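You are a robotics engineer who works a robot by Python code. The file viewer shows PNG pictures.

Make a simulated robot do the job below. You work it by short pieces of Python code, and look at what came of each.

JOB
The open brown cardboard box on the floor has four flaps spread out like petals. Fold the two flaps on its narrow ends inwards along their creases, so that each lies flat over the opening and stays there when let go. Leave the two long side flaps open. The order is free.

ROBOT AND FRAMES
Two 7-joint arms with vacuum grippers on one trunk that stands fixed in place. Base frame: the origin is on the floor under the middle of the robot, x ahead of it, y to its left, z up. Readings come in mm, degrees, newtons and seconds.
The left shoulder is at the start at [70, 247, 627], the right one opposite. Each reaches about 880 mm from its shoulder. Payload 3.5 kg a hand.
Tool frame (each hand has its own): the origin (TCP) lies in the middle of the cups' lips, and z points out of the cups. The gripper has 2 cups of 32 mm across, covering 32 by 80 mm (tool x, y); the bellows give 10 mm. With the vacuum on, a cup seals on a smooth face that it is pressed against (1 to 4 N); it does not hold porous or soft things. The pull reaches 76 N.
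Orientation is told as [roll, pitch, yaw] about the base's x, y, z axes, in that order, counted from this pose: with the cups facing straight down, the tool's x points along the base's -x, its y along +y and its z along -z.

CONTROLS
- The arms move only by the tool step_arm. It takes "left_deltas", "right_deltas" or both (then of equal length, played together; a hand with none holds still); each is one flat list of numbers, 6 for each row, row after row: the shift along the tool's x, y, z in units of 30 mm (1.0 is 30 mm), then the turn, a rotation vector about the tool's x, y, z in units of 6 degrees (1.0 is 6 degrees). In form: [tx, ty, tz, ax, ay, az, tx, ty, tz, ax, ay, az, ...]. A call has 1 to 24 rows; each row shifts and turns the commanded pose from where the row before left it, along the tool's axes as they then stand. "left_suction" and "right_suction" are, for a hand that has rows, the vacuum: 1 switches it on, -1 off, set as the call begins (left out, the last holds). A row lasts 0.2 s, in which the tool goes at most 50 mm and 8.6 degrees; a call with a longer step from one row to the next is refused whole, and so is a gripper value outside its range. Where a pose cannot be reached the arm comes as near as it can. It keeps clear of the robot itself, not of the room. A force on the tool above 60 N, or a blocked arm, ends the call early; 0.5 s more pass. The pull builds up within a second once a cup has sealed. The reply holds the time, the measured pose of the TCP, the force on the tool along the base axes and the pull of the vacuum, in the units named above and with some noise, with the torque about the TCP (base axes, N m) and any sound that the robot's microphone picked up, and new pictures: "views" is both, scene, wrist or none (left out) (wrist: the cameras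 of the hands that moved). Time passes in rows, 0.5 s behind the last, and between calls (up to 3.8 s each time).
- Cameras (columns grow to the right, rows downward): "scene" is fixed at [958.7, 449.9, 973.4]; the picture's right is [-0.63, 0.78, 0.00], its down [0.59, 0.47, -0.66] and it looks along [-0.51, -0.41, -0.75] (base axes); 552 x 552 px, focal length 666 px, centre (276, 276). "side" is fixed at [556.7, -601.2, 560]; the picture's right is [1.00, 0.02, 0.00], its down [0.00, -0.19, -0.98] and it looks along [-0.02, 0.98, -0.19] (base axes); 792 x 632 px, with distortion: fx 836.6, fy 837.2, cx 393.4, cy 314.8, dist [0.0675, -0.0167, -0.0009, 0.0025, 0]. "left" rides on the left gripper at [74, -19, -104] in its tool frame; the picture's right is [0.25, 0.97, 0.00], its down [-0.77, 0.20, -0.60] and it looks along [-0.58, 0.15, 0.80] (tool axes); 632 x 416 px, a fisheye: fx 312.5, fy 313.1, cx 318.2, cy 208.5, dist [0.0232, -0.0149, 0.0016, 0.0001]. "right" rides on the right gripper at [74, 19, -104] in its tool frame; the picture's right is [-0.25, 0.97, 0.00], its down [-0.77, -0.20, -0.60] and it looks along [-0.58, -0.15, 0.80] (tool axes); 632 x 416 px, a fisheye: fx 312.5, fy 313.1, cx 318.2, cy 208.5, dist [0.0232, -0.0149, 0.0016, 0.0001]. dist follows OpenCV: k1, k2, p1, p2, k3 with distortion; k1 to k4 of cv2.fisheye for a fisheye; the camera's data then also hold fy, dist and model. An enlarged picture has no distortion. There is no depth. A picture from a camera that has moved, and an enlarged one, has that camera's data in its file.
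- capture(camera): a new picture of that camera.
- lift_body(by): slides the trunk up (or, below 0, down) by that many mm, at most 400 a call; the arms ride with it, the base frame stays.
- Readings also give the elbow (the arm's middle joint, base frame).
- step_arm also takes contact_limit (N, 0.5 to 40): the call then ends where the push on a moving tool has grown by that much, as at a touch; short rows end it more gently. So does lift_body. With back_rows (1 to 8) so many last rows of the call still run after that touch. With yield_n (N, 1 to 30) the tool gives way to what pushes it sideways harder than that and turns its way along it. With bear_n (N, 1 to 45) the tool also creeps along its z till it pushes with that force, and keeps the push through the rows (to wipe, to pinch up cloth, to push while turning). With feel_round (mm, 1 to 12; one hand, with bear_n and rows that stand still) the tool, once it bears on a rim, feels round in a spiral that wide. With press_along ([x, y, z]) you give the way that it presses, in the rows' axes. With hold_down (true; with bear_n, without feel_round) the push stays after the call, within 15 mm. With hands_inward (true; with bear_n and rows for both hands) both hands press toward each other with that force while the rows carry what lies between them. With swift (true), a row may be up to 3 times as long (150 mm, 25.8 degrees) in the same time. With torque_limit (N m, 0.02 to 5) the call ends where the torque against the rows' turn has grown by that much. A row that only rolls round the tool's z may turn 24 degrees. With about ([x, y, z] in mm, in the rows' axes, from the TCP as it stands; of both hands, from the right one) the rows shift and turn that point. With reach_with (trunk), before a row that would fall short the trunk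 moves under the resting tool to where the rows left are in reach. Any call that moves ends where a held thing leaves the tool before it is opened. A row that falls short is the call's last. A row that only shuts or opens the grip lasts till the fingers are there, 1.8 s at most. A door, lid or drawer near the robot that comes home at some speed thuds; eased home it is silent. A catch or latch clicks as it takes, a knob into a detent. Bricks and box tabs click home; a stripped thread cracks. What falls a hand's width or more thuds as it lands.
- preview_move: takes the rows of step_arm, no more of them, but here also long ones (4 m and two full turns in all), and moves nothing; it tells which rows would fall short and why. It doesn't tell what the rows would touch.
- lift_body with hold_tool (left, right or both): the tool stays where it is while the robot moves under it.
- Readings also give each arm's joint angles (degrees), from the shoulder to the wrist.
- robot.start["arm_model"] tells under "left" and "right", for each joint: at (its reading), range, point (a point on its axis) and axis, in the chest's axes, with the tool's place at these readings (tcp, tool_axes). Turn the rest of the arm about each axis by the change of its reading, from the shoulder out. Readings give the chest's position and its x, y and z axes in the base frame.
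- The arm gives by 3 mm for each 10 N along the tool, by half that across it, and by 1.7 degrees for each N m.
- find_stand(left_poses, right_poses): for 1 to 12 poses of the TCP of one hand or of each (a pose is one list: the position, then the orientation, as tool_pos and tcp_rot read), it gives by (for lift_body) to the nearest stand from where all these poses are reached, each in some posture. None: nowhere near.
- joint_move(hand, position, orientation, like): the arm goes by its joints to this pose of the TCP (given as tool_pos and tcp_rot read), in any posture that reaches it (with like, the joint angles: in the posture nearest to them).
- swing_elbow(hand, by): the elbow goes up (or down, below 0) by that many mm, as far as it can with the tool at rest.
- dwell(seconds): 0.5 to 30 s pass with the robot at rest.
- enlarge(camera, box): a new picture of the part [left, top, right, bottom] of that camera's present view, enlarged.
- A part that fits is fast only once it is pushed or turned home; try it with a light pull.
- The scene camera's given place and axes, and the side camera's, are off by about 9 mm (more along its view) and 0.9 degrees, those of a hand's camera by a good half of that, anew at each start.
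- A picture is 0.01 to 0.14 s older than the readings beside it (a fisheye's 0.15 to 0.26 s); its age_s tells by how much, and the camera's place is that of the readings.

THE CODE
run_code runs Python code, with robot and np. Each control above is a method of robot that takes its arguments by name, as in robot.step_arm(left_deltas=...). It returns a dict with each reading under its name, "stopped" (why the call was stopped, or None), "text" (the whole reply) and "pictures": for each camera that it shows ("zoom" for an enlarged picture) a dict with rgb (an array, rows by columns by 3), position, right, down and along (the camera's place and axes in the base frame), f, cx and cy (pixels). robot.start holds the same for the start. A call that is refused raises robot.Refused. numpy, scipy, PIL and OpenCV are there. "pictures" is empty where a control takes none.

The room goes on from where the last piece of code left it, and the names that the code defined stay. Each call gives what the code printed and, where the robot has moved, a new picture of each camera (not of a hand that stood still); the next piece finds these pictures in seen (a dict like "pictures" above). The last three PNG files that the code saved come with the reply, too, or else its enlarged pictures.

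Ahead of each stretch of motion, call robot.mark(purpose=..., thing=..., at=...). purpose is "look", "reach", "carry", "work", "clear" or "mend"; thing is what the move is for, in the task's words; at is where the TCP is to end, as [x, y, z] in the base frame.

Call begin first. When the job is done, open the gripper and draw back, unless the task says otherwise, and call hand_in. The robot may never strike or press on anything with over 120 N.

Request:
begin()

```text
The code runs in /workdir/runs/start0.
clock: 0.0
left_tool_pos: [527.4, 316.3, 547.8]
left_tcp_rot: [0.0, -0.1, 0.0]
left_wrist_force: [0.0, 0.1, -0.7]
left_ft_torque: [0.0, -0.02, -0.06]
left_pull: 0.1
left_joint angles: [153.6, 4.6, -7.0, 103.8, 1.5, -49.4, -9.4]
left_elbow: [256.8, 277.1, 930.3]
right_tool_pos: [627.7, -86.1, 580.8]
right_tcp_rot: [0.1, 0.0, 0.0]
right_wrist_force: [0.1, 0.9, 0.1]
right_ft_torque: [-0.03, 0.03, 0.04]
right_pull: 0.2
right_joint angles: [138.2, -8.6, 19.2, 70.2, 16.8, -66.8, 4.4]
right_elbow: [323.9, -182.3, 868.0]
trunk travel left (down, up): [-123.0, 717.0]
chest position: [0.2, 0.7, 626.8]
chest axes: [[1.0, -0.0002, -0.0002], [0.0002, 1.0, -0.0001], [0.0002, 0.0001, 1.0]]
at 0 s; pictures: scene, right, left, side
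```

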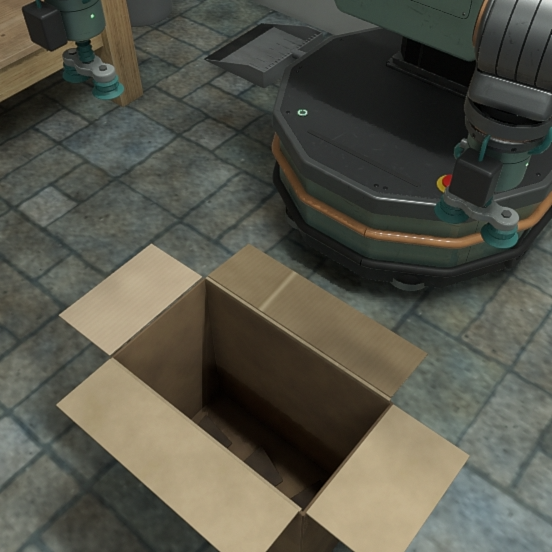

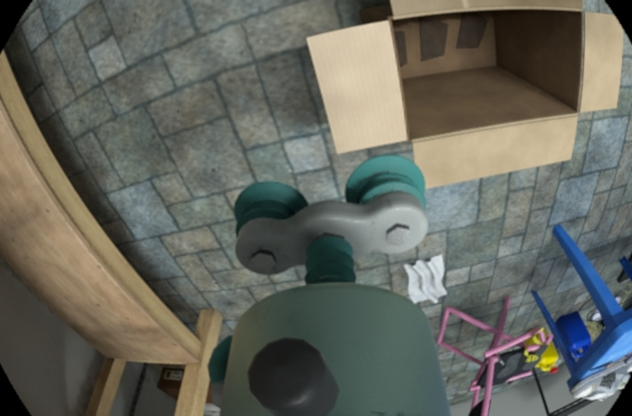

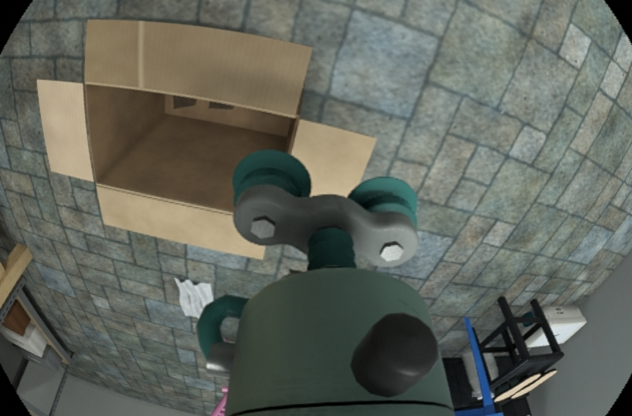

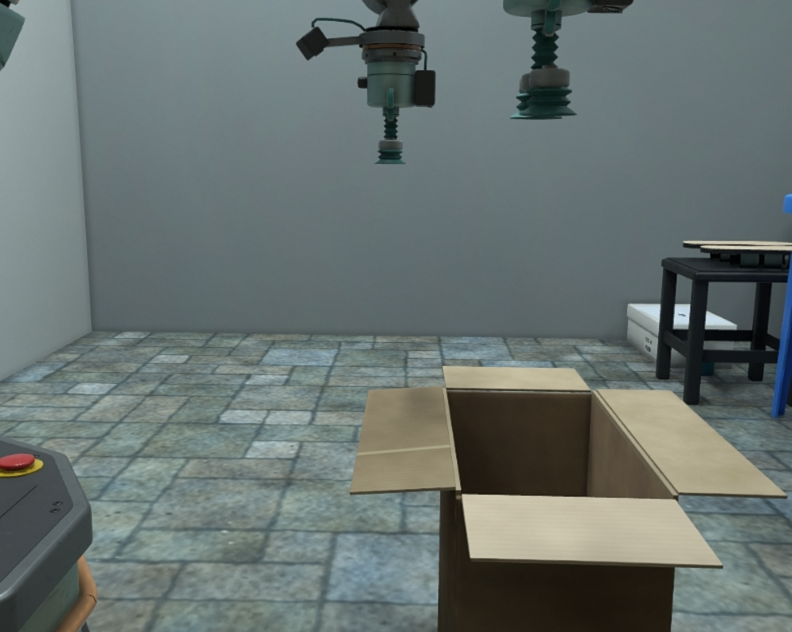

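```python
import numpy as np, cv2
from PIL import Image
S=robot.start
print(S.keys())
for k,p in S['pictures'].items():
    print(k,{a:(b if a!='rgb' else b.shape) for a,b in p.items()})
print(S['arm_model'])
P0=S['pictures']
for k in ['scene','side']:
    im=Image.fromarray(P0[k]['rgb']); 
    im.resize((im.width*2,im.height*2),Image.LANCZOS).save(k+'2.png')
```

```text
dict_keys(['stopped', 'text', 'clock', 'left_tool_pos', 'left_tcp_rot', 'left_wrist_force', 'left_ft_torque', 'left_pull', 'left_joint angles', 'left_elbow', 'right_tool_pos', 'right_tcp_rot', 'right_wrist_force', 'right_ft_torque', 'right_pull', 'right_joint angles', 'right_elbow', 'trunk travel left (down, up)', 'chest position', 'chest axes', 'pictures', 'arm_model'])
scene {'position': array([958.7, 449.9, 973.4]), 'right': array([-0.6257,  0.7801,  0.    ]), 'down': array([ 0.5887,  0.4722, -0.6561]), 'along': array([-0.5118, -0.4105, -0.7547]), 'f': 665.6, 'cx': 276.0, 'cy': 276.0, 'age_s': 0.075, 'rgb': (552, 552, 3)}
right {'position': array([554.9, -66.4, 685.1]), 'right': array([ 2.529e-01,  9.675e-01, -4.000e-04]), 'down': array([ 0.7706, -0.2012,  0.6047]), 'along': array([ 0.5849, -0.1533, -0.7965]), 'f': 312.5, 'cx': 318.2, 'cy': 208.5, 'fy': 313.1, 'dist': array([ 0.0232, -0.0149,  0.0016,  0.0001]), 'model': 'fisheye', 'age_s': 0.207, 'rgb': (416, 632, 3)}
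left {'position': array([452.7, 298.1, 652.2]), 'right': array([-2.529e-01,  9.675e-01,  4.000e-04]), 'down': array([0.7706, 0.2012, 0.6047]), 'along': array([ 0.5849,  0.1532, -0.7966]), 'f': 312.5, 'cx': 318.2, 'cy': 208.5, 'fy': 313.1, 'dist': array([ 0.0232, -0.0149,  0.0016,  0.0001]), 'model': 'fisheye', 'age_s': 0.228, 'rgb': (416, 632, 3)}
side {'position': array([ 556.7, -601.2,  560. ]), 'right': array([0.9999, 0.0158, 0.    ]), 'down': array([ 0.003 , -0.1906, -0.9817]), 'along': array([-0.0155,  0.9816, -0.1906]), 'f': 836.6, 'cx': 393.4, 'cy': 314.8, 'fy': 837.2, 'dist': array([ 0.0675, -0.0167, -0.0009,  0.0025,  0.    ]), 'model': 'radial', 'age_s': 0.093, 'rgb': (632, 792, 3)}
{'left': {'at': [153.57, 4.59, -6.96, 103.8, 1.51, -49.4, -9.44], 'range': [[-66.0, 170.0], [-23.0, 147.0], [-147.0, 147.0], [2.0, 144.0], [-84.0, 84.0], [-115.0, 115.0], [-172.0, 172.0]], 'point': [[69.9, 174.1, 0.1], [69.9, 246.7, 0.1], [117.4, 255.2, 95.8], [255.8, 279.0, 305.0], [468.7, 307.5, 162.1], [526.9, 317.1, 111.5], [526.9, 317.1, 56.5]], 'axis': [[0.0, -1.0, -0.0001], [-0.8955, 0.0, 0.445], [-0.4436, -0.08, -0.8927], [-0.1439, 0.9894, -0.0171], [0.6418, 0.1065, 0.7594], [0.1638, -0.9865, -0.0001], [-0.0002, -0.0001, 1.0]], 'slides': [False, False, False, False, False, False, False], 'tcp': [526.9, 317.2, -78.5], 'tool_axes': [[-1.0, 0.0002, -0.0002], [0.0002, 1.0, 0.0001], [0.0002, 0.0001, -1.0]]}, 'right': {'at': [138.19, -8.56, 19.17, 70.18, 16.81, -66.82, 4.4], 'range': [[-66.0, 170.0], [-23.0, 147.0], [-147.0, 147.0], [2.0, 144.0], [-84.0, 84.0], [-115.0, 115.0], [-172.0, 172.0]], 'point': [[69.9, -174.3, 0.1], [69.9, -246.8, 0.1], [140.5, -230.8, 79.1], [326.2, -183.5, 242.7], [557.4, -91.4, 174.9], [628.6, -86.0, 144.3], [628.7, -85.9, 89.3]], 'axis': [[0.0, -1.0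, -0.0001], [0.7455, 0.0001, -0.6666], [0.6591, 0.1488, 0.7372], [-0.3385, 0.934, 0.1141], [-0.3923, -0.0298, -0.9193], [0.0766, -0.9971, -0.0003], [0.0001, 0.0003, -1.0]], 'slides': [False, False, False, False, False, False, False], 'tcp': [628.7, -85.9, -45.7], 'tool_axes': [[-1.0, 0.0002, -0.0001], [0.0002, 1.0, 0.0003], [0.0001, 0.0003, -1.0]]}}
at 0 s; pictures: scene2.png, side2.png
```

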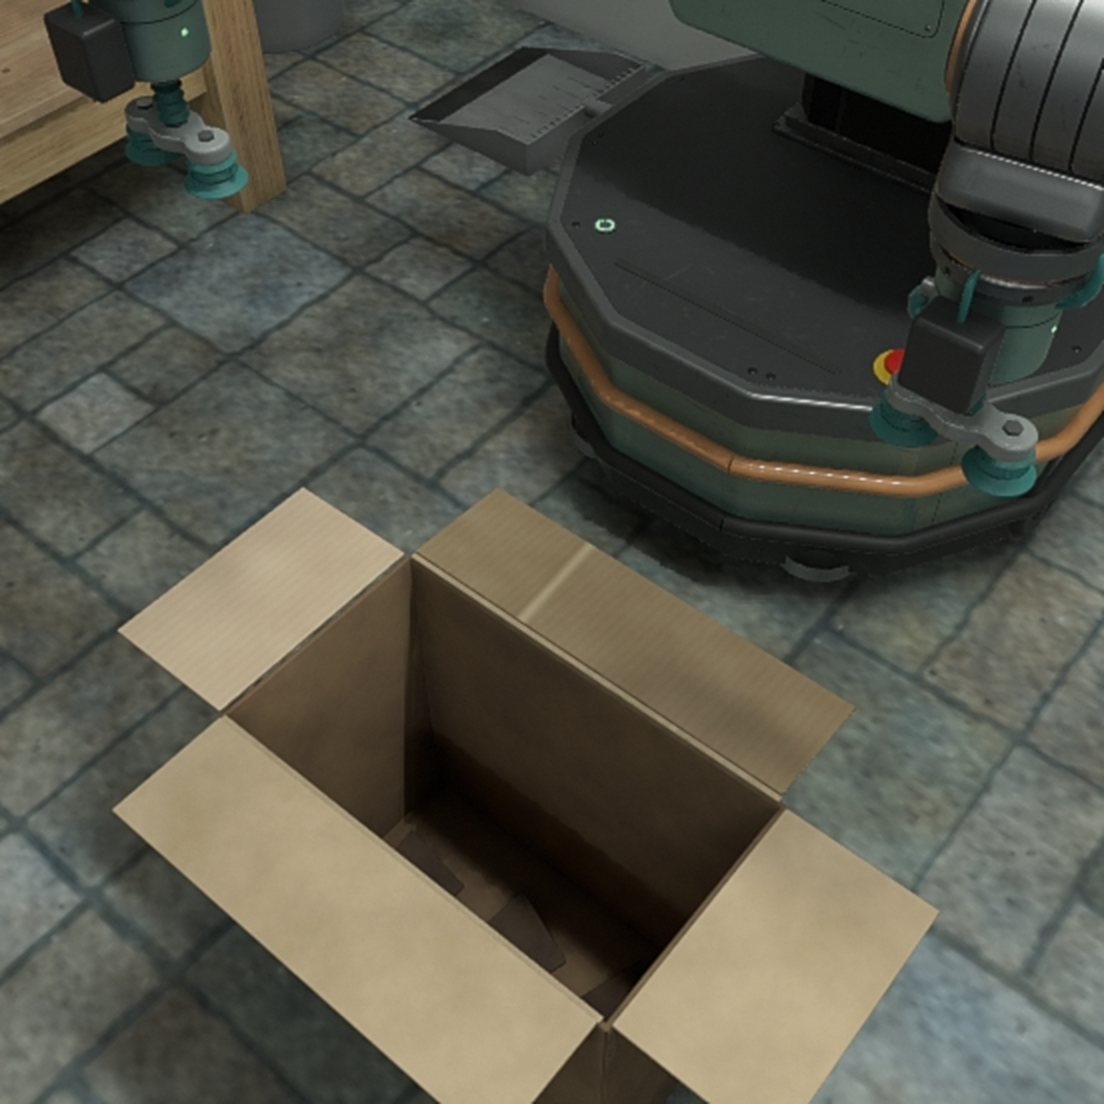

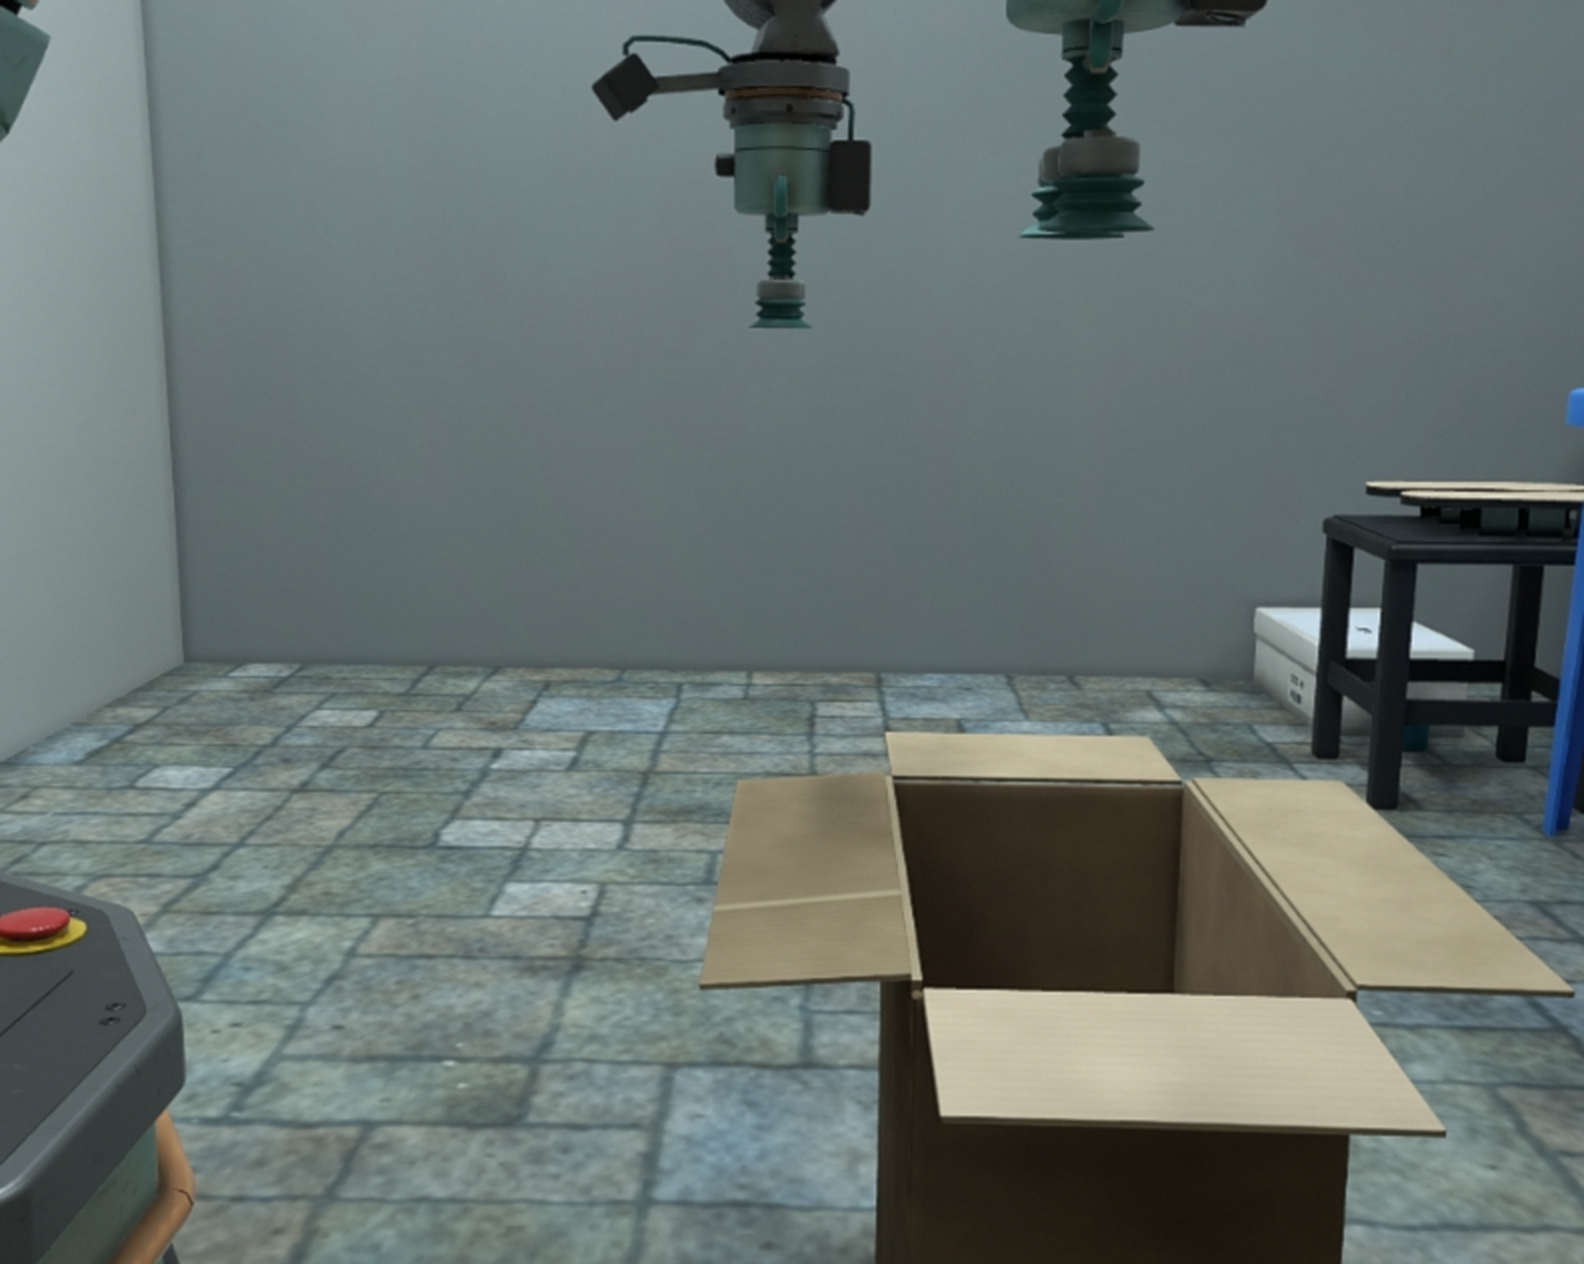

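```python
im=Image.fromarray(P0['right']['rgb']).crop((290,0,632,210)); im.resize((im.width*4,im.height*4),Image.LANCZOS).save('r.png')
im=Image.fromarray(P0['left']['rgb']).crop((20,0,400,280)); im.resize((im.width*4,im.height*4),Image.LANCZOS).save('l.png')
```

```text
at 0 s; pictures: r.png, l.png
```

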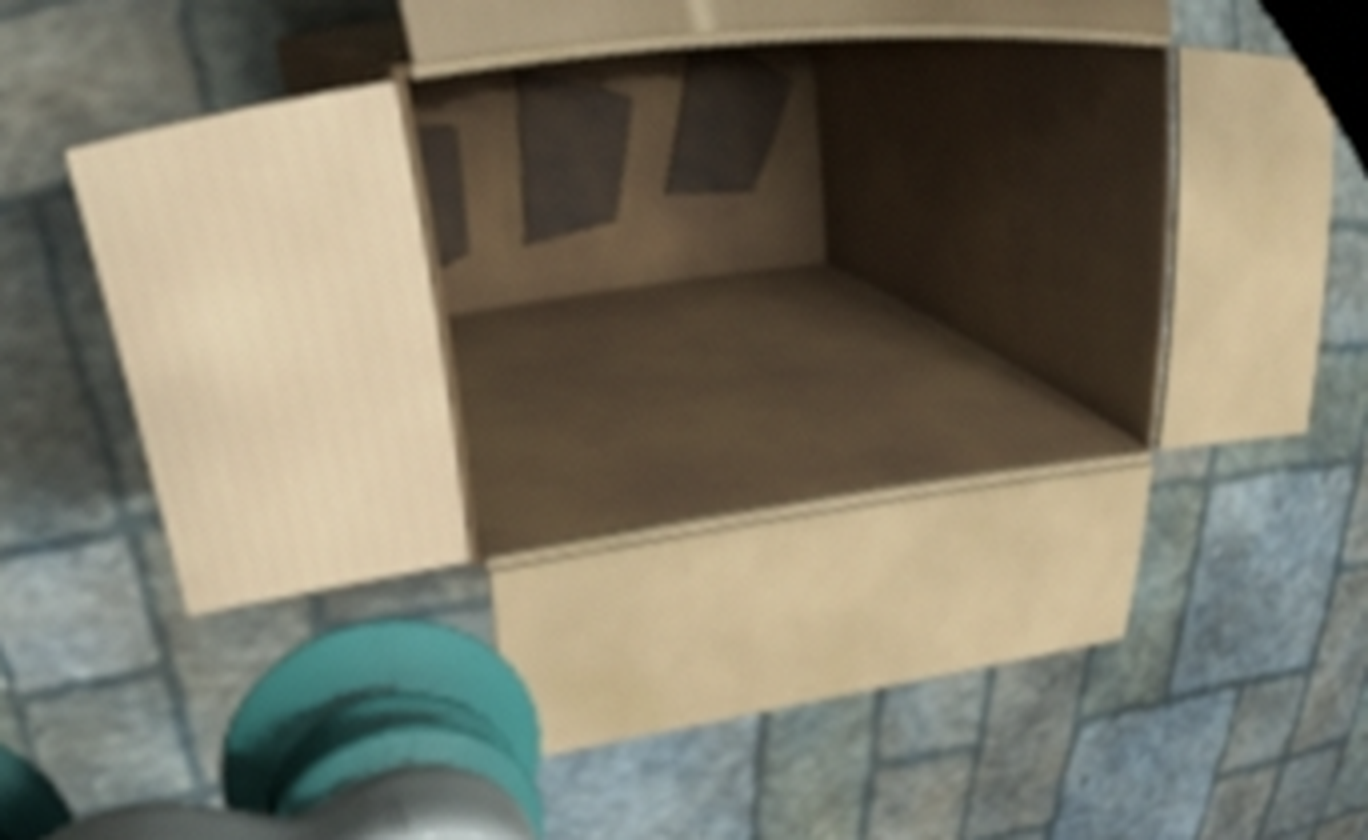

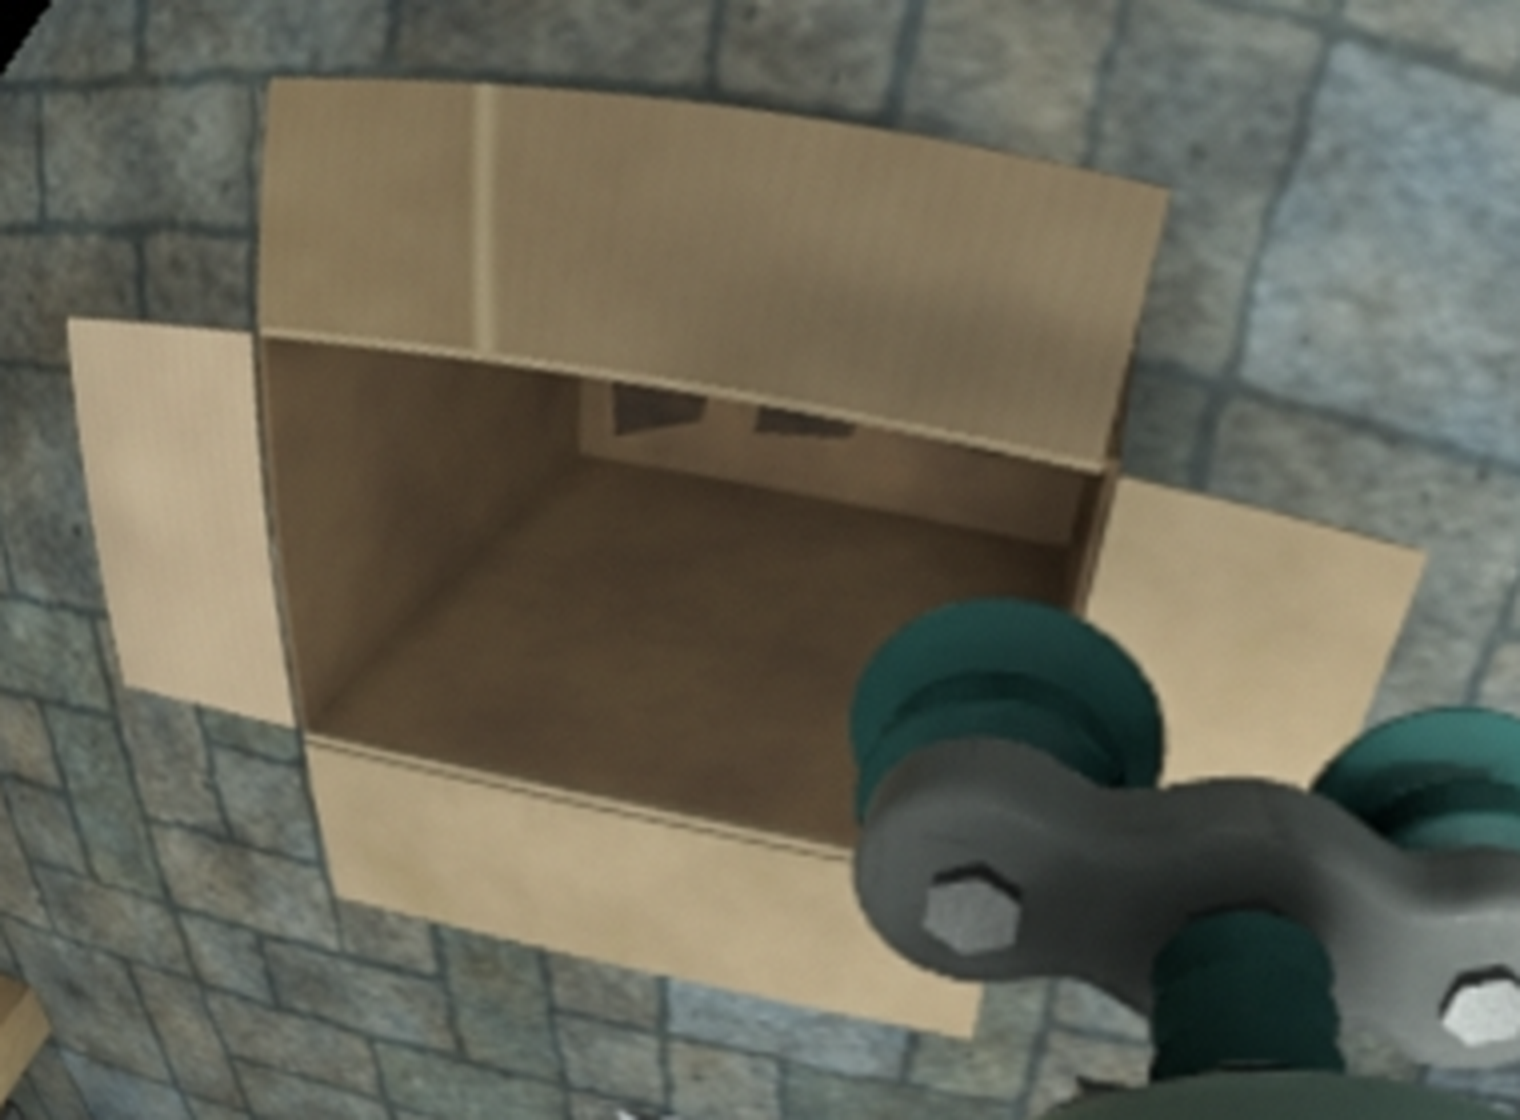

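```python
from scipy.spatial.transform import Rotation as Rot
from scipy.optimize import least_squares
np.set_printoptions(precision=1,suppress=True,linewidth=160)
def camRt(p,corr=None):
    R=np.array([p['right'],p['down'],p['along']],float); t=np.array(p['position'],float)
    if corr is not None:
        t=t+R.T@corr[:3]; R=Rot.from_rotvec(np.radians(corr[3:])).as_matrix()@R
    return R,t
def proj(p,X,corr=None):
    R,t=camRt(p,corr); X=np.atleast_2d(X).astype(float); c=(X-t)@R.T
    x,y=c[:,0]/c[:,2],c[:,1]/c[:,2]; m=p.get('model')
    if m=='fisheye':
        r=np.hypot(c[:,0],c[:,1]); th=np.arctan2(r,c[:,2]); k=p['dist']
        td=th*(1+k[0]*th**2+k[1]*th**4+k[2]*th**6+k[3]*th**8); x,y=c[:,0]*td/r,c[:,1]*td/r
    elif m=='radial':
        k1,k2,p1,p2,k3=p['dist']; r2=x*x+y*y; s=1+k1*r2+k2*r2**2+k3*r2**3
        x,y=x*s+2*p1*x*y+p2*(r2+2*x*x), y*s+p1*(r2+2*y*y)+2*p2*x*y
    return np.c_[p['f']*x+p['cx'],p.get('fy',p['f'])*y+p['cy']]
obs={'scene':{k:np.array(v)/2 for k,v in dict(Rtn=(304,488),Rtf=(118,630),Rrn=(405,553),Rrf=(220,711),Lrn=(789,810),Ltn=(939,912),Lrf=(612,1025),NtR=(497,488),NtL=(855,708),NrR=(414,553),NrL=(781,795),FrR=(224,717),FtR=(113,809),FrL=(598,1022)).items()},
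'side':{k:np.array(v)/2 for k,v in dict(Rrn=(923,988),Rrf=(1350,997),Rtn=(941,1117),Rtf=(1445,1132),Lrn=(893,777),Lrf=(1180,781),Ltn=(886,732),Ltf=(1148,737),NtR=(700,986),NtL=(738,781),NrR=(911,975),NrL=(886,773),FrR=(1357,986),FtR=(1573,992),FrL=(1194,780),FtL=(1344,782)).items()},
'right':{k:np.array(v)/4+[290,0] for k,v in dict(Rtn=(67,152),Rtf=(190,615),Rrn=(394,80),Rrf=(470,560),Lrn=(1181,47),Lrf=(1161,448),Ltf=(1308,430),FrR=(491,573),FrL=(1149,464),FtL=(1123,637)).items()},
'left':{k:np.array(v)/4+[20,0] for k,v in dict(Rtn=(68,318),Rtf=(125,684),Rrn=(251,333),Rrf=(295,726),Lrn=(1120,477),Ltn=(1425,553),NtR=(271,78),NtL=(1170,190),NrR=(260,328),NrL=(1105,460),FrR=(306,745),FtR=(338,895),FtL=(974,1037)).items()}}
names=sorted({k for o in obs.values() for k in o}); cams=list(obs)
Lp=np.array(S['left_tool_pos']);Rp=np.array(S['right_tool_pos'])
known=[('side',Lp+[0,-24,0],np.array([781,327])/2),('side',Rp+[0,-24,0],np.array([1100,229])/2),('side',Rp+[0,24,0],np.array([1072,236])/2),
('scene',Lp+[0,24,0],np.array([999,470])/2),('scene',Rp+[0,24,0],np.array([217,179])/2)]
for c,X,u in known: print(c,proj(P0[c],X),u)
def res(v,usecorr=True):
    X=v[:3*len(names)].reshape(-1,3); C=v[3*len(names):].reshape(-1,6); r=[]
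    for i,c in enumerate(cams):
        for k,u in obs[c].items(): r+=list((proj(P0[c],X[names.index(k)],C[i])[0]-u)/0.7)
        s=1 if c in('scene','side') else .55
        r+=list(C[i]/(s*np.array([5,5,8,.55,.55,.55])))
    for c,Xk,u in known: r+=list((proj(P0[c],Xk,C[cams.index(c)])[0]-u)/1.2)
    return np.array(r)
v0=np.r_[np.tile([700,200,270],len(names)),np.zeros(24)].astype(float)
sol=least_squares(res,v0); X=dict(zip(names,sol.x[:3*len(names)].reshape(-1,3))); CORR=dict(zip(cams,sol.x[3*len(names):].reshape(-1,6)))
print(np.sqrt(np.mean(sol.fun**2)))
for k in X: print(k,X[k])
print(CORR)
for a,b in [('Rtn','Rrn'),('Rtf','Rrf'),('Ltn','Lrn'),('Ltf','Lrf'),('NtR','NrR'),('NtL','NrL'),('FtR','FrR'),('FtL','FrL'),('Rrf','Rrn'),('Lrf','Lrn'),('Lrn','Rrn'),('Lrf','Rrf')]:
    d=X[a]-X[b];print(a,b,d,round(np.linalg.norm(d),1),round(np.degrees(np.arcsin(d[2]/np.linalg.norm(d))),1), round(np.degrees(np.arctan2(d[1],d[0])),1))
```

```text
side [[379.  163.7]] [390.5 163.5]
side [[532.6 113.6]] [550.  114.5]
side [[521.3 117.1]] [536. 118.]
scene [[485.1 246. ]] [499.5 235. ]
scene [[86.6 99.7]] [108.5  89.5]
0.5713391566559359
FrL [758.6 301.2 301. ]
FrR [757.5  11.6 302.9]
FtL [840.3 301.9 300.8]
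FtR [838.1  11.2 302.8]
Lrf [753.4 307.7 298.5]
Lrn [592.  309.  298.7]
Ltf [753.9 409.  297.4]
Ltn [592.1 406.3 298.7]
NrL [587.5 301.9 302. ]
NrR [587.4  11.7 303. ]
NtL [504.9 301.7 296.4]
NtR [504.4  11.6 297.1]
Rrf [753.3   5.3 300.5]
Rrn [591.1   5.3 300.5]
Rtf [753.  -93.9 297.7]
Rtn [591.4 -93.1 297.8]
{'scene': array([ -7.5,   7.1, -10.6,   0.4,   0.7,   0.5]), 'side': array([-6.9,  1.2, -4.7, -0. ,  0.2,  0.5]), 'right': array([-0.8, -1.5,  1.9,  0.1,  0.2,  0.3]), 'left': array([-3.8,  2.1, -0.1,  0.1, -0. , -0.1])}
Rtn Rrn [  0.3 -98.4  -2.7] 98.5 -1.6 -89.8
Rtf Rrf [ -0.2 -99.1  -2.8] 99.2 -1.6 -90.1
Ltn Lrn [ 0.1 97.3  0. ] 97.3 0.0 89.9
Ltf Lrf [  0.6 101.3  -1.1] 101.3 -0.6 89.7
NtR NrR [-83.   -0.1  -5.9] 83.2 -4.1 -179.9
NtL NrL [-82.6  -0.2  -5.6] 82.7 -3.9 -179.8
FtR FrR [80.7 -0.5 -0.1] 80.7 -0.1 -0.3
FtL FrL [81.8  0.7 -0.2] 81.8 -0.1 0.5
Rrf Rrn [162.2  -0.   -0. ] 162.2 -0.0 -0.0
Lrf Lrn [161.4  -1.3  -0.2] 161.4 -0.1 -0.5
Lrn Rrn [  0.9 303.7  -1.9] 303.7 -0.4 89.8
Lrf Rrf [  0.1 302.4  -2. ] 302.4 -0.4 90.0
at 0 s; pictures: none, as the robot has not moved
```

```python
z1=robot.enlarge(camera='side',box=[280,0,460,180])
Image.fromarray(z1['pictures']['zoom']['rgb']).save('g.png'); print({a:b for a,b in z1['pictures']['zoom'].items() if a!='rgb'}, z1['pictures']['zoom']['rgb'].shape)
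def ray(p,u,corr=None):
    R,t=camRt(p,corr); K=np.array([[p['f'],0,p['cx']],[0,p.get('fy',p['f']),p['cy']],[0,0,1.]]); pt=np.array(u,float).reshape(1,1,2); m=p.get('model')
    if m=='fisheye': q=cv2.fisheye.undistortPoints(pt,K,np.array(p['dist'],float))
    elif m=='radial': q=cv2.undistortPoints(pt,K,np.array(p['dist'],float))
    else: q=cv2.undistortPoints(pt,K,None)
    d=R.T@np.r_[q.ravel(),1]; return t,d/np.linalg.norm(d)
def onplane(p,u,ax,val,corr=None):
    t,d=ray(p,u,corr); return t+d*(val-t[ax])/d[ax]
print('bench leg',onplane(P0['scene'],(124,106),2,0,CORR['scene']),onplane(P0['right'],(210,312),2,0,CORR['right']))
print('stool leg',onplane(P0['side'],(692,404),2,0,CORR['side']),onplane(P0['side'],(778,416),2,0,CORR['side']))
R0=np.diag([-1.,1,-1])
def Rx(a):return Rot.from_euler('x',a,degrees=True).as_matrix()
def Ry(a):return Rot.from_euler('y',a,degrees=True).as_matrix()
def Rz(a):return Rot.from_euler('z',a,degrees=True).as_matrix()
def rpy2R(r):return Rot.from_euler('xyz',r,degrees=True).as_matrix()@R0
def R2rpy(R):return Rot.from_matrix(R@R0.T).as_euler('xyz',degrees=True)
SG={'right':1,'left':-1}; HY={'right':5.5,'left':308.}; HZ=299.
def ori(h,phi): s=SG[h]; return Rx(s*phi)@Rz(s*90)@R0
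def pose(h,inw,up,phi,x=660): return np.array([x,HY[h]+SG[h]*inw,HZ+up]),ori(h,phi)
for x in (672,655,640):
  for ph0 in (60,50):
    kp=[(-130,10,ph0),(-125,-30,ph0),(-85,-30,ph0),(-65,55,ph0-5),(-15,80,45),(45,65,30),(70,5,15),(55,-35,10)]
    a={h:[list(pose(h,*k,x=x)[0])+list(R2rpy(pose(h,*k)[1])) for k in kp] for h in SG}
    r=robot.find_stand(left_poses=a['left'],right_poses=a['right']); print(x,ph0,r['text'])
```

```text
{'position': array([ 556.7, -601.2,  560. ]), 'right': array([1., 0., 0.]), 'down': array([ 0. , -0.2, -1. ]), 'along': array([-0. ,  1. , -0.2]), 'f': 2985.2, 'cx': 479.5, 'cy': 1111.3, 'age_s': 0.093} (632, 792, 3)
bench leg [ 141.3 -728.6   -0. ] [1462.6 -762.8    0. ]
stool leg [1192.1 1254.9    0. ] [1348.2 1177.1    0. ]
672 60 by: None
672 50 by: None
655 60 by: None
655 50 by: None
640 60 by: None
640 50 by: None
at 0 s; pictures: scene, side, g.png
```

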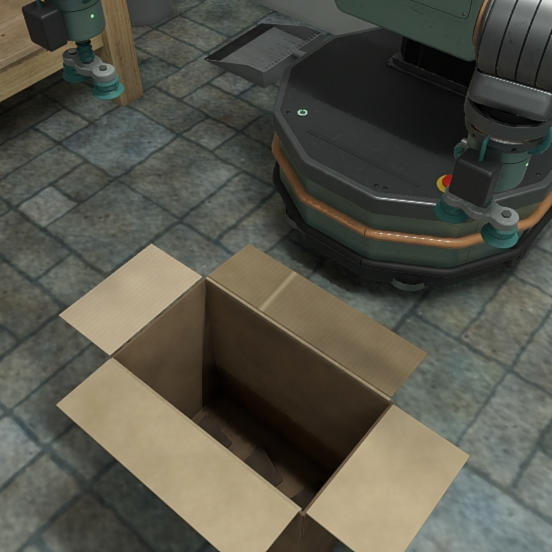

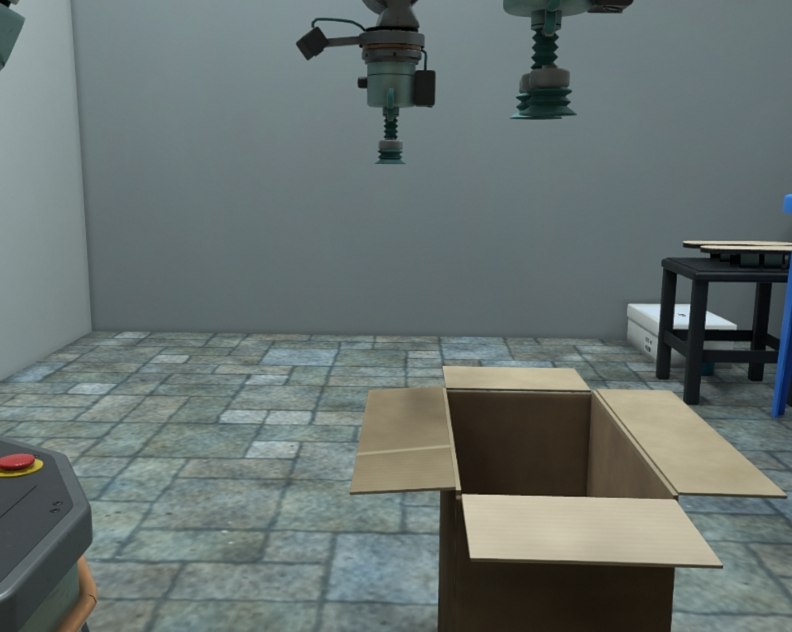

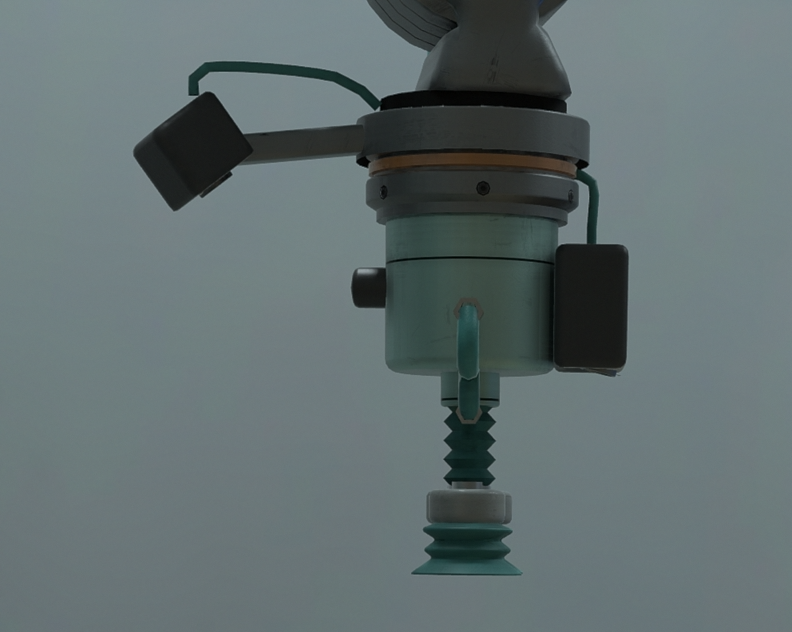

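```python
AM=S['arm_model']
def fk(h,q,chest=np.array([0.2,0.0,626.8]),pts=False):
    m=AM[h]; R=np.eye(3); t=np.zeros(3); P=[]
    for i in range(7):
        p=np.array(m['point'][i]); a=np.array(m['axis'][i]); a=a/np.linalg.norm(a)
        P.append(R@p+t+chest)
        Ri=cv2.Rodrigues(a*np.radians(q[i]-m['at'][i]))[0]
        t=t+R@(p-Ri@p); R=R@Ri
    out=(R@np.array(m['tcp'])+t+chest, R@np.array(m['tool_axes']).T)
    return out+(np.array(P),) if pts else out
def ik(h,p,R,q0,cz,w=0.02):
    rg=np.array(AM[h]['range']); ch=np.array([0.2,0,cz])
    def f(q):
        a,B=fk(h,q,ch); return np.r_[a-p,np.degrees(cv2.Rodrigues(B@R.T)[0].ravel())*3,w*(q-q0)]
    s=least_squares(f,np.clip(q0,rg[:,0]+2.1,rg[:,1]-2.1),bounds=(rg[:,0]+2,rg[:,1]-2)); return s.x,np.linalg.norm(s.fun[:6])
for e in (2,10,20,30,40,50,60,70):
    q=np.array(AM['left']['at']);q[3]=e;P=fk('left',q,pts=True)[2];print(e,np.linalg.norm(P[5]-P[1]).round())
for h in SG:
    q=np.array(AM[h]['at'])
    for k in kp:
        p,R=pose(h,*k,x=650); q,e=ik(h,p,R,q,520); r=robot.find_stand(**{h+'_poses':[list(p)+list(R2rpy(R))]}); print(h,k,q,round(e,1),r['text'])
```

```text
2 692.0
10 694.0
20 691.0
30 684.0
40 671.0
50 653.0
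60 630.0
70 602.0
right (-130, 10, 50) [111.3  18.6  17.1  71.2 -37.9 -43.4 -73.3] 0.0 by: -100.0
right (-125, -30, 50) [106.3  18.1  18.4  69.  -36.6 -41.9 -76.2] 0.0 by: -100.0
right (-85, -30, 50) [106.1  14.4  20.   69.3 -34.9 -39.  -74.7] 0.0 by: -100.0
right (-65, 55, 45) [117.9  11.4  19.9  73.8 -30.5 -42.  -68.8] 0.0 by: -100.0
right (-15, 80, 45) [119.    7.7  24.3  72.3 -27.3 -41.8 -65.3] 0.0 by: -100.0
right (45, 65, 30) [120.   -6.5  22.5  64.8 -18.3 -46.3 -59.8] 0.0 by: -100.0
right (70, 5, 15) [114.3 -18.8  16.2  54.6 -10.6 -52.2 -58.1] 0.0 by: -100.0
right (55, -35, 10) [110.8 -21.   12.5  53.3  -7.6 -51.9 -60.1] 0.0 by: -100.0
left (-130, 10, 50) [ 93.2  42.5  40.2  32.7 -20.7 -90.2 -97.9] 0.1 by: None
left (-125, -30, 50) [  87.5   40.8   42.7   29.3  -19.9  -89.3 -100.8] 0.0 by: None
left (-85, -30, 50) [ 94.1  41.4  35.7  42.6 -22.1 -79.5 -98. ] 0.0 by: None
left (-65, 55, 45) [112.7  39.9  22.8  55.8 -19.5 -75.1 -94.5] 0.0 by: -100.0
left (-15, 80, 45) [118.5  37.1  21.6  63.8 -17.8 -69.7 -91.9] 0.0 by: -100.0
left (45, 65, 30) [125.4  23.6  12.8  73.4 -10.3 -57.7 -92.3] 0.0 by: -100.0
left (70, 5, 15) [123.1  11.2   7.7  76.2  -3.6 -48.3 -92.4] 0.0 by: -100.0
left (55, -35, 10) [119.4   8.8   5.1  75.3  -1.7 -44.9 -93.9] 0.0 by: -100.0
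at 0 s; pictures: scene, side
```

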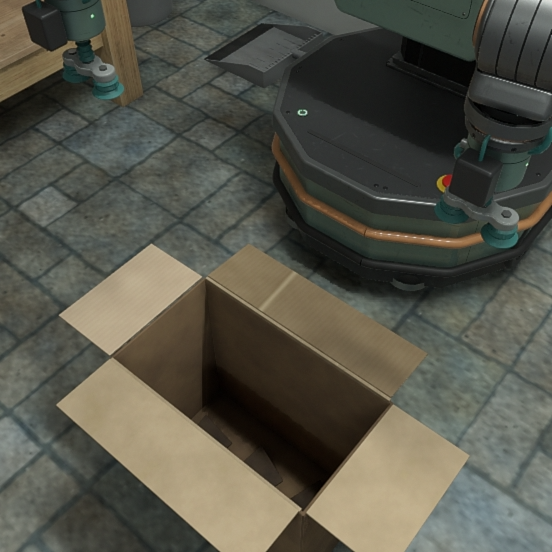

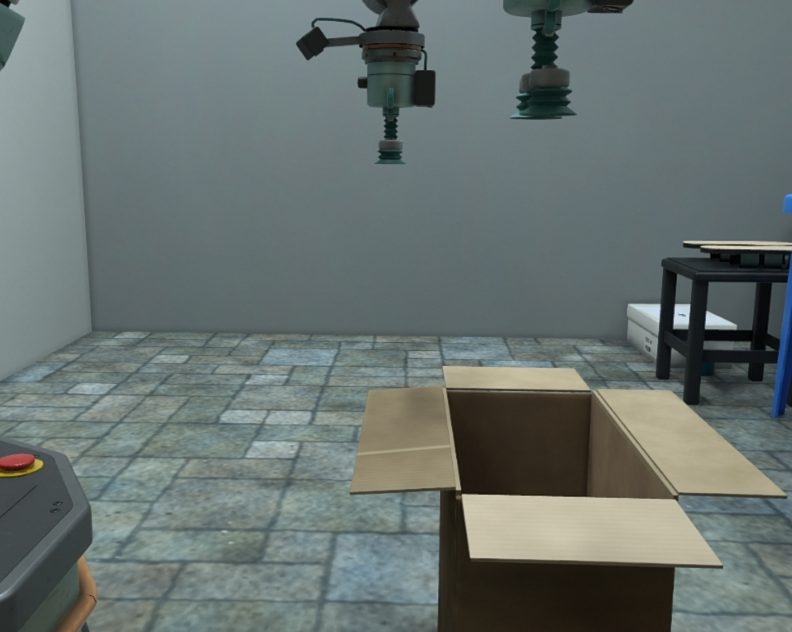

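```python
from scipy.spatial.transform import Slerp
def cyl(cx,cy,r,zs,n=24): return [(cx+r*np.cos(a),cy+r*np.sin(a),z) for z in zs for a in np.linspace(0,2*np.pi,n,endpoint=False)]
def boxp(xs,ys,zs): return [(x,y,z) for x in np.linspace(*xs,5) for y in np.linspace(*ys,5) for z in np.linspace(*zs,6)]
TOOL=np.array(sum([cyl(0,y,16,[0])+cyl(0,y,13,[-3,-6,-9,-13,-17,-21,-25]) for y in(-24,24)],[])+cyl(0,0,8,range(-60,-25,3))+cyl(0,0,17,[-60])+cyl(0,0,26,range(-110,-59,5))+cyl(0,0,36,[-110,-125,-140])+cyl(0,0,55,[-160,-190,-220])+boxp((-48,-26),(-16,16),(-100,-61))+boxp((65,105),(-45,45),(-150,-100))+boxp((-4,4),(-42,42),(-80,-48)))
XW=650.
def ori(h,phi,beta=0):
    s=SG[h]; return Rx(s*phi)@Ry(-beta)@Rz(s*90)@R0
def pose(h,inw,up,phi,beta=0,x=None): return np.array([XW if x is None else x,HY[h]+SG[h]*inw,HZ+up]),ori(h,phi,beta)
def to2d(h,p,R):
    W=TOOL@R.T+p; return np.c_[(W[:,1]-HY[h])*SG[h],W[:,2]-HZ],W
def flapdist(h,p,R,th=0):
    Q,W=to2d(h,p,R); d=np.array([-np.cos(np.radians(th)),np.sin(np.radians(th))]); s=np.clip(Q@d,0,100); return np.linalg.norm(Q-s[:,None]*d,axis=1).min()
def pushed(h,p,R):
    Q,W=to2d(h,p,R); r=np.hypot(*Q.T); a=np.degrees(np.arctan2(Q[:,1],-Q[:,0])); a[a<-90]+=360; a[r>99]=-999; i=a.argmax(); return round(a[i],1),round(r[i]),TOOL[i]
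def rows(cur,poses):
    p,R=cur; out=[]
    for p2,R2 in poses:
        out+=list(R.T@(p2-p)/30)+list(np.degrees(Rot.from_matrix(R.T@R2).as_rotvec())/6); p,R=p2,R2
    return [float(v) for v in out]
def meas(r,h): return np.array(r[h+'_tool_pos'],float),rpy2R(r[h+'_tcp_rot'])
def bez(P,t):
    P=[np.array(a,float) for a in P]
    while len(P)>1: P=[a*(1-t)+b*t for a,b in zip(P[:-1],P[1:])]
    return P[0]
def ease(n,k=0.25):
    v=np.minimum(1,np.minimum(np.arange(n)+.7,n-np.arange(n)-.3)/(k*n)); return np.cumsum(v)/v.sum()
PH0=58; B0={'left':18,'right':0}
def foldpose(h,th,rc=80,off=1.5):
    # lip edge stays on one spot of the flap's outer face
    phi=np.interp(th,[0,40,180,230],[PH0,PH0,10,10]); beta=B0[h]*np.interp(th,[10,80],[1,0])
    t=np.radians(th); d=np.array([-np.cos(t),np.sin(t)]); n=np.array([np.sin(t),np.cos(t)]); e=np.array([np.cos(np.radians(phi)),np.sin(np.radians(phi))])
    c=(rc*d-16*e) if th+phi<=180 else ((rc-32)*d+16*e)
    c=c-off*n
    if beta>0:
        p,R=pose(h,*c,phi,beta); Q,_=to2d(h,p,R); c=c-n*((Q[TOOL[:,2]==0]@n).max()+off)
    return pose(h,*c,phi,beta)
for h in SG:
    print(h)
    for k in [(-135,10),(-130,-12),(-115,-27),(-100,-37),(-88,-42),(-80,-40),(-78,-32)]:
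        print(k,flapdist(h,*pose(h,*k,PH0,B0[h])).round(1))
    for th in range(0,211,15):
        p,R=foldpose(h,th); print(th,p,pushed(h,p,R))
a={h:[list(p)+list(R2rpy(R)) for p,R in [pose(h,-132,-10,PH0,B0[h]),pose(h,-88,-42,PH0,B0[h])]+[foldpose(h,t) for t in (15,45,80,120,150,180,210)]] for h in SG}
print(robot.find_stand(left_poses=a['left'],right_poses=a['right'])['text'])
for h in SG: print(h,[robot.find_stand(**{h+'_poses':[q]})['text'] for q in a[h]])
```

```text
right
(-135, 10) 35.0
(-130, -12) 21.6
(-115, -27) 14.9
(-100, -37) 18.4
(-88, -42) 17.9
(-80, -40) 15.3
(-78, -32) 7.5
0 [650.  -83.  283.9] (np.float64(3.0), 96, array([-13., -24., -17.]))
15 [650.  -80.6 304.7] (np.float64(15.4), 97, array([-13., -24., -17.]))
30 [650.  -73.  324.1] (np.float64(28.9), 80, array([-16., -24.,   0.]))
45 [650.  -61.  341.2] (np.float64(43.9), 80, array([-16.,  24.,   0.]))
60 [650.  -45.8 355.1] (np.float64(58.9), 80, array([-16.,  24.,   0.]))
75 [650.  -27.8 364.4] (np.float64(73.9), 80, array([-16.,  24.,   0.]))
90 [650.   -8.1 368.5] (np.float64(88.9), 80, array([-16., -24.,   0.]))
105 [650.   11.8 367.3] (np.float64(103.9), 80, array([-16., -24.,   0.]))
120 [650.   30.4 360.9] (np.float64(118.9), 80, array([-16., -24.,   0.]))
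135 [650.   46.6 349.8] (np.float64(133.9), 80, array([-16.,  24.,   0.]))
150 [650.   59.  334.8] (np.float64(148.9), 80, array([-16., -24.,   0.]))
165 [650.   66.9 317.1] (np.float64(163.9), 80, array([-16., -24.,   0.]))
180 [650.   69.3 303.3] (np.float64(178.2), 48, array([ 16., -24.,   0.]))
195 [650.   68.  290.8] (np.float64(193.2), 48, array([ 16., -24.,   0.]))
210 [650.   63.6 279.1] (np.float64(208.2), 48, array([ 16., -24.,   0.]))
left
(-135, 10) 23.4
(-130, -12) 14.9
(-115, -27) 15.9
(-100, -37) 18.4
(-88, -42) 16.3
(-80, -40) 12.3
(-78, -32) 4.3
0 [650.  396.5 279.8] (np.float64(1.3), 98, array([-13.,  24., -13.]))
15 [650.  394.7 302.7] (np.float64(14.2), 97, array([-13., -24., -25.]))
30 [650.  386.6 324. ] (np.float64(29.0), 85, array([-16.,  24.,   0.]))
45 [650.  375.  340.7] (np.float64(43.9), 76, array([-16., -24.,   0.]))
60 [650.  360.  354.7] (np.float64(58.9), 78, array([-16., -24.,   0.]))
75 [650.  341.5 364.3] (np.float64(73.9), 80, array([-16., -24.,   0.]))
90 [650.  321.6 368.5] (np.float64(88.9), 80, array([-16., -24.,   0.]))
105 [650.  301.7 367.3] (np.float64(103.9), 80, array([-16., -24.,   0.]))
120 [650.  283.1 360.9] (np.float64(118.9), 80, array([-16., -24.,   0.]))
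135 [650.  266.9 349.8] (np.float64(133.9), 80, array([-16., -24.,   0.]))
150 [650.  254.5 334.8] (np.float64(148.9), 80, array([-16., -24.,   0.]))
165 [650.  246.6 317.1] (np.float64(163.9), 80, array([-16., -24.,   0.]))
180 [650.  244.2 303.3] (np.float64(178.2), 48, array([ 16., -24.,   0.]))
195 [650.  245.5 290.8] (np.float64(193.2), 48, array([ 16., -24.,   0.]))
210 [650.  249.9 279.1] (np.float64(208.2), 48, array([ 16., -24.,   0.]))
by: -100.0
right ['by: -100.0', 'by: -100.0', 'by: -100.0', 'by: -100.0', 'by: -100.0', 'by: -100.0', 'by: -100.0', 'by: -100.0', 'by: -100.0']
left ['by: -100.0', 'by: -100.0', 'by: -100.0', 'by: -100.0', 'by: -100.0', 'by: -100.0', 'by: -100.0', 'by: -100.0', 'by: -100.0']
at 0 s; pictures: scene, side
```

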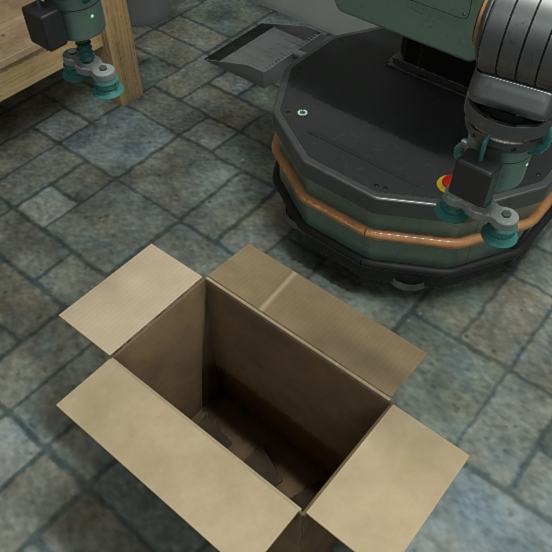

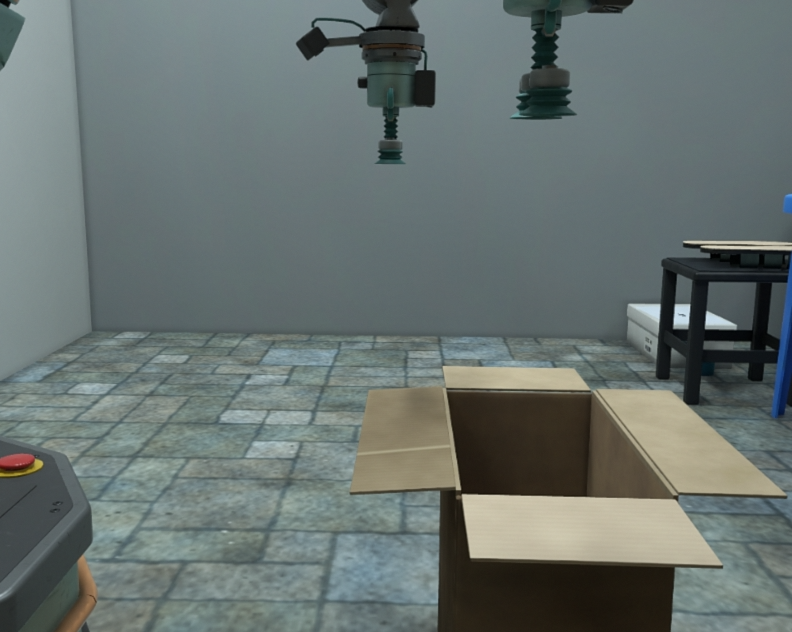

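```python
PRE={h:pose(h,-132,-16,PH0,B0[h]) for h in SG}
robot.mark(purpose='reach',thing='the two flaps on the narrow ends of the box',at=[float(v) for v in PRE['right'][0]])
r=robot.lift_body(by=-100); print(r['text'])
CUR={h:meas(r,h) for h in SG}
N=20; path={}
for h in SG:
    p0,Ra=CUR[h]; p1,Rb=PRE[h]; sl=Slerp([0,1],Rot.from_matrix([Ra,Rb]))
    c=p1+np.array([0,-SG[h]*22,90.])
    path[h]=[(bez([p0,c,p1],t),sl(min(1,t)).as_matrix()) for t in ease(N)]
    print(h,[round(flapdist(h,*q)) for q in path[h]])
D={h:rows(CUR[h],path[h]) for h in SG}
for h in SG:
    d=np.array(D[h]).reshape(-1,6); print(np.linalg.norm(d[:,:3],axis=1).max()*30,np.linalg.norm(d[:,3:],axis=1).max()*6)
pv=robot.preview_move(left_deltas=D['left'],right_deltas=D['right']); print(pv)
```

```text
clock: 1.8
left_tool_pos: [527.2, 317.1, 449.0]
left_tcp_rot: [0.0, -0.1, 0.0]
left_wrist_force: [0.5, 0.2, 0.0]
left_ft_torque: [-0.03, 0.01, -0.02]
left_pull: 0.1
left_joint angles: [153.6, 4.5, -7.1, 103.7, 1.4, -49.5, -9.4]
left_elbow: [256.9, 280.3, 830.7]
right_tool_pos: [628.5, -85.7, 481.4]
right_tcp_rot: [0.1, 0.0, 0.0]
right_wrist_force: [0.0, -0.4, -0.5]
right_ft_torque: [-0.05, -0.01, 0.01]
right_pull: 0.1
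right_joint angles: [138.2, -8.5, 19.3, 70.1, 17.2, -66.9, 4.1]
right_elbow: [328.5, -182.3, 772.5]
trunk travel left (down, up): [-23.0, 817.0]
chest position: [-0.5, 1.9, 527.0]
chest axes: [[1.0, 0.0, -0.0003], [0.0, 1.0, -0.0001], [0.0003, 0.0001, 1.0]]
right [180, 175, 167, 157, 144, 131, 118, 105, 92, 80, 69, 58, 49, 41, 34, 29, 25, 24, 24, 24]
left [148, 144, 138, 129, 118, 106, 95, 85, 76, 65, 53, 43, 35, 27, 21, 17, 16, 17, 17, 18]
14.959064341032601 6.724052313752219
21.73303782336457 6.276589994884163
{'stopped': None, 'text': 'every row is in reach', 'every row is in reach': '', 'pictures': {}}
at 2 s; pictures: scene, right, left, side
```

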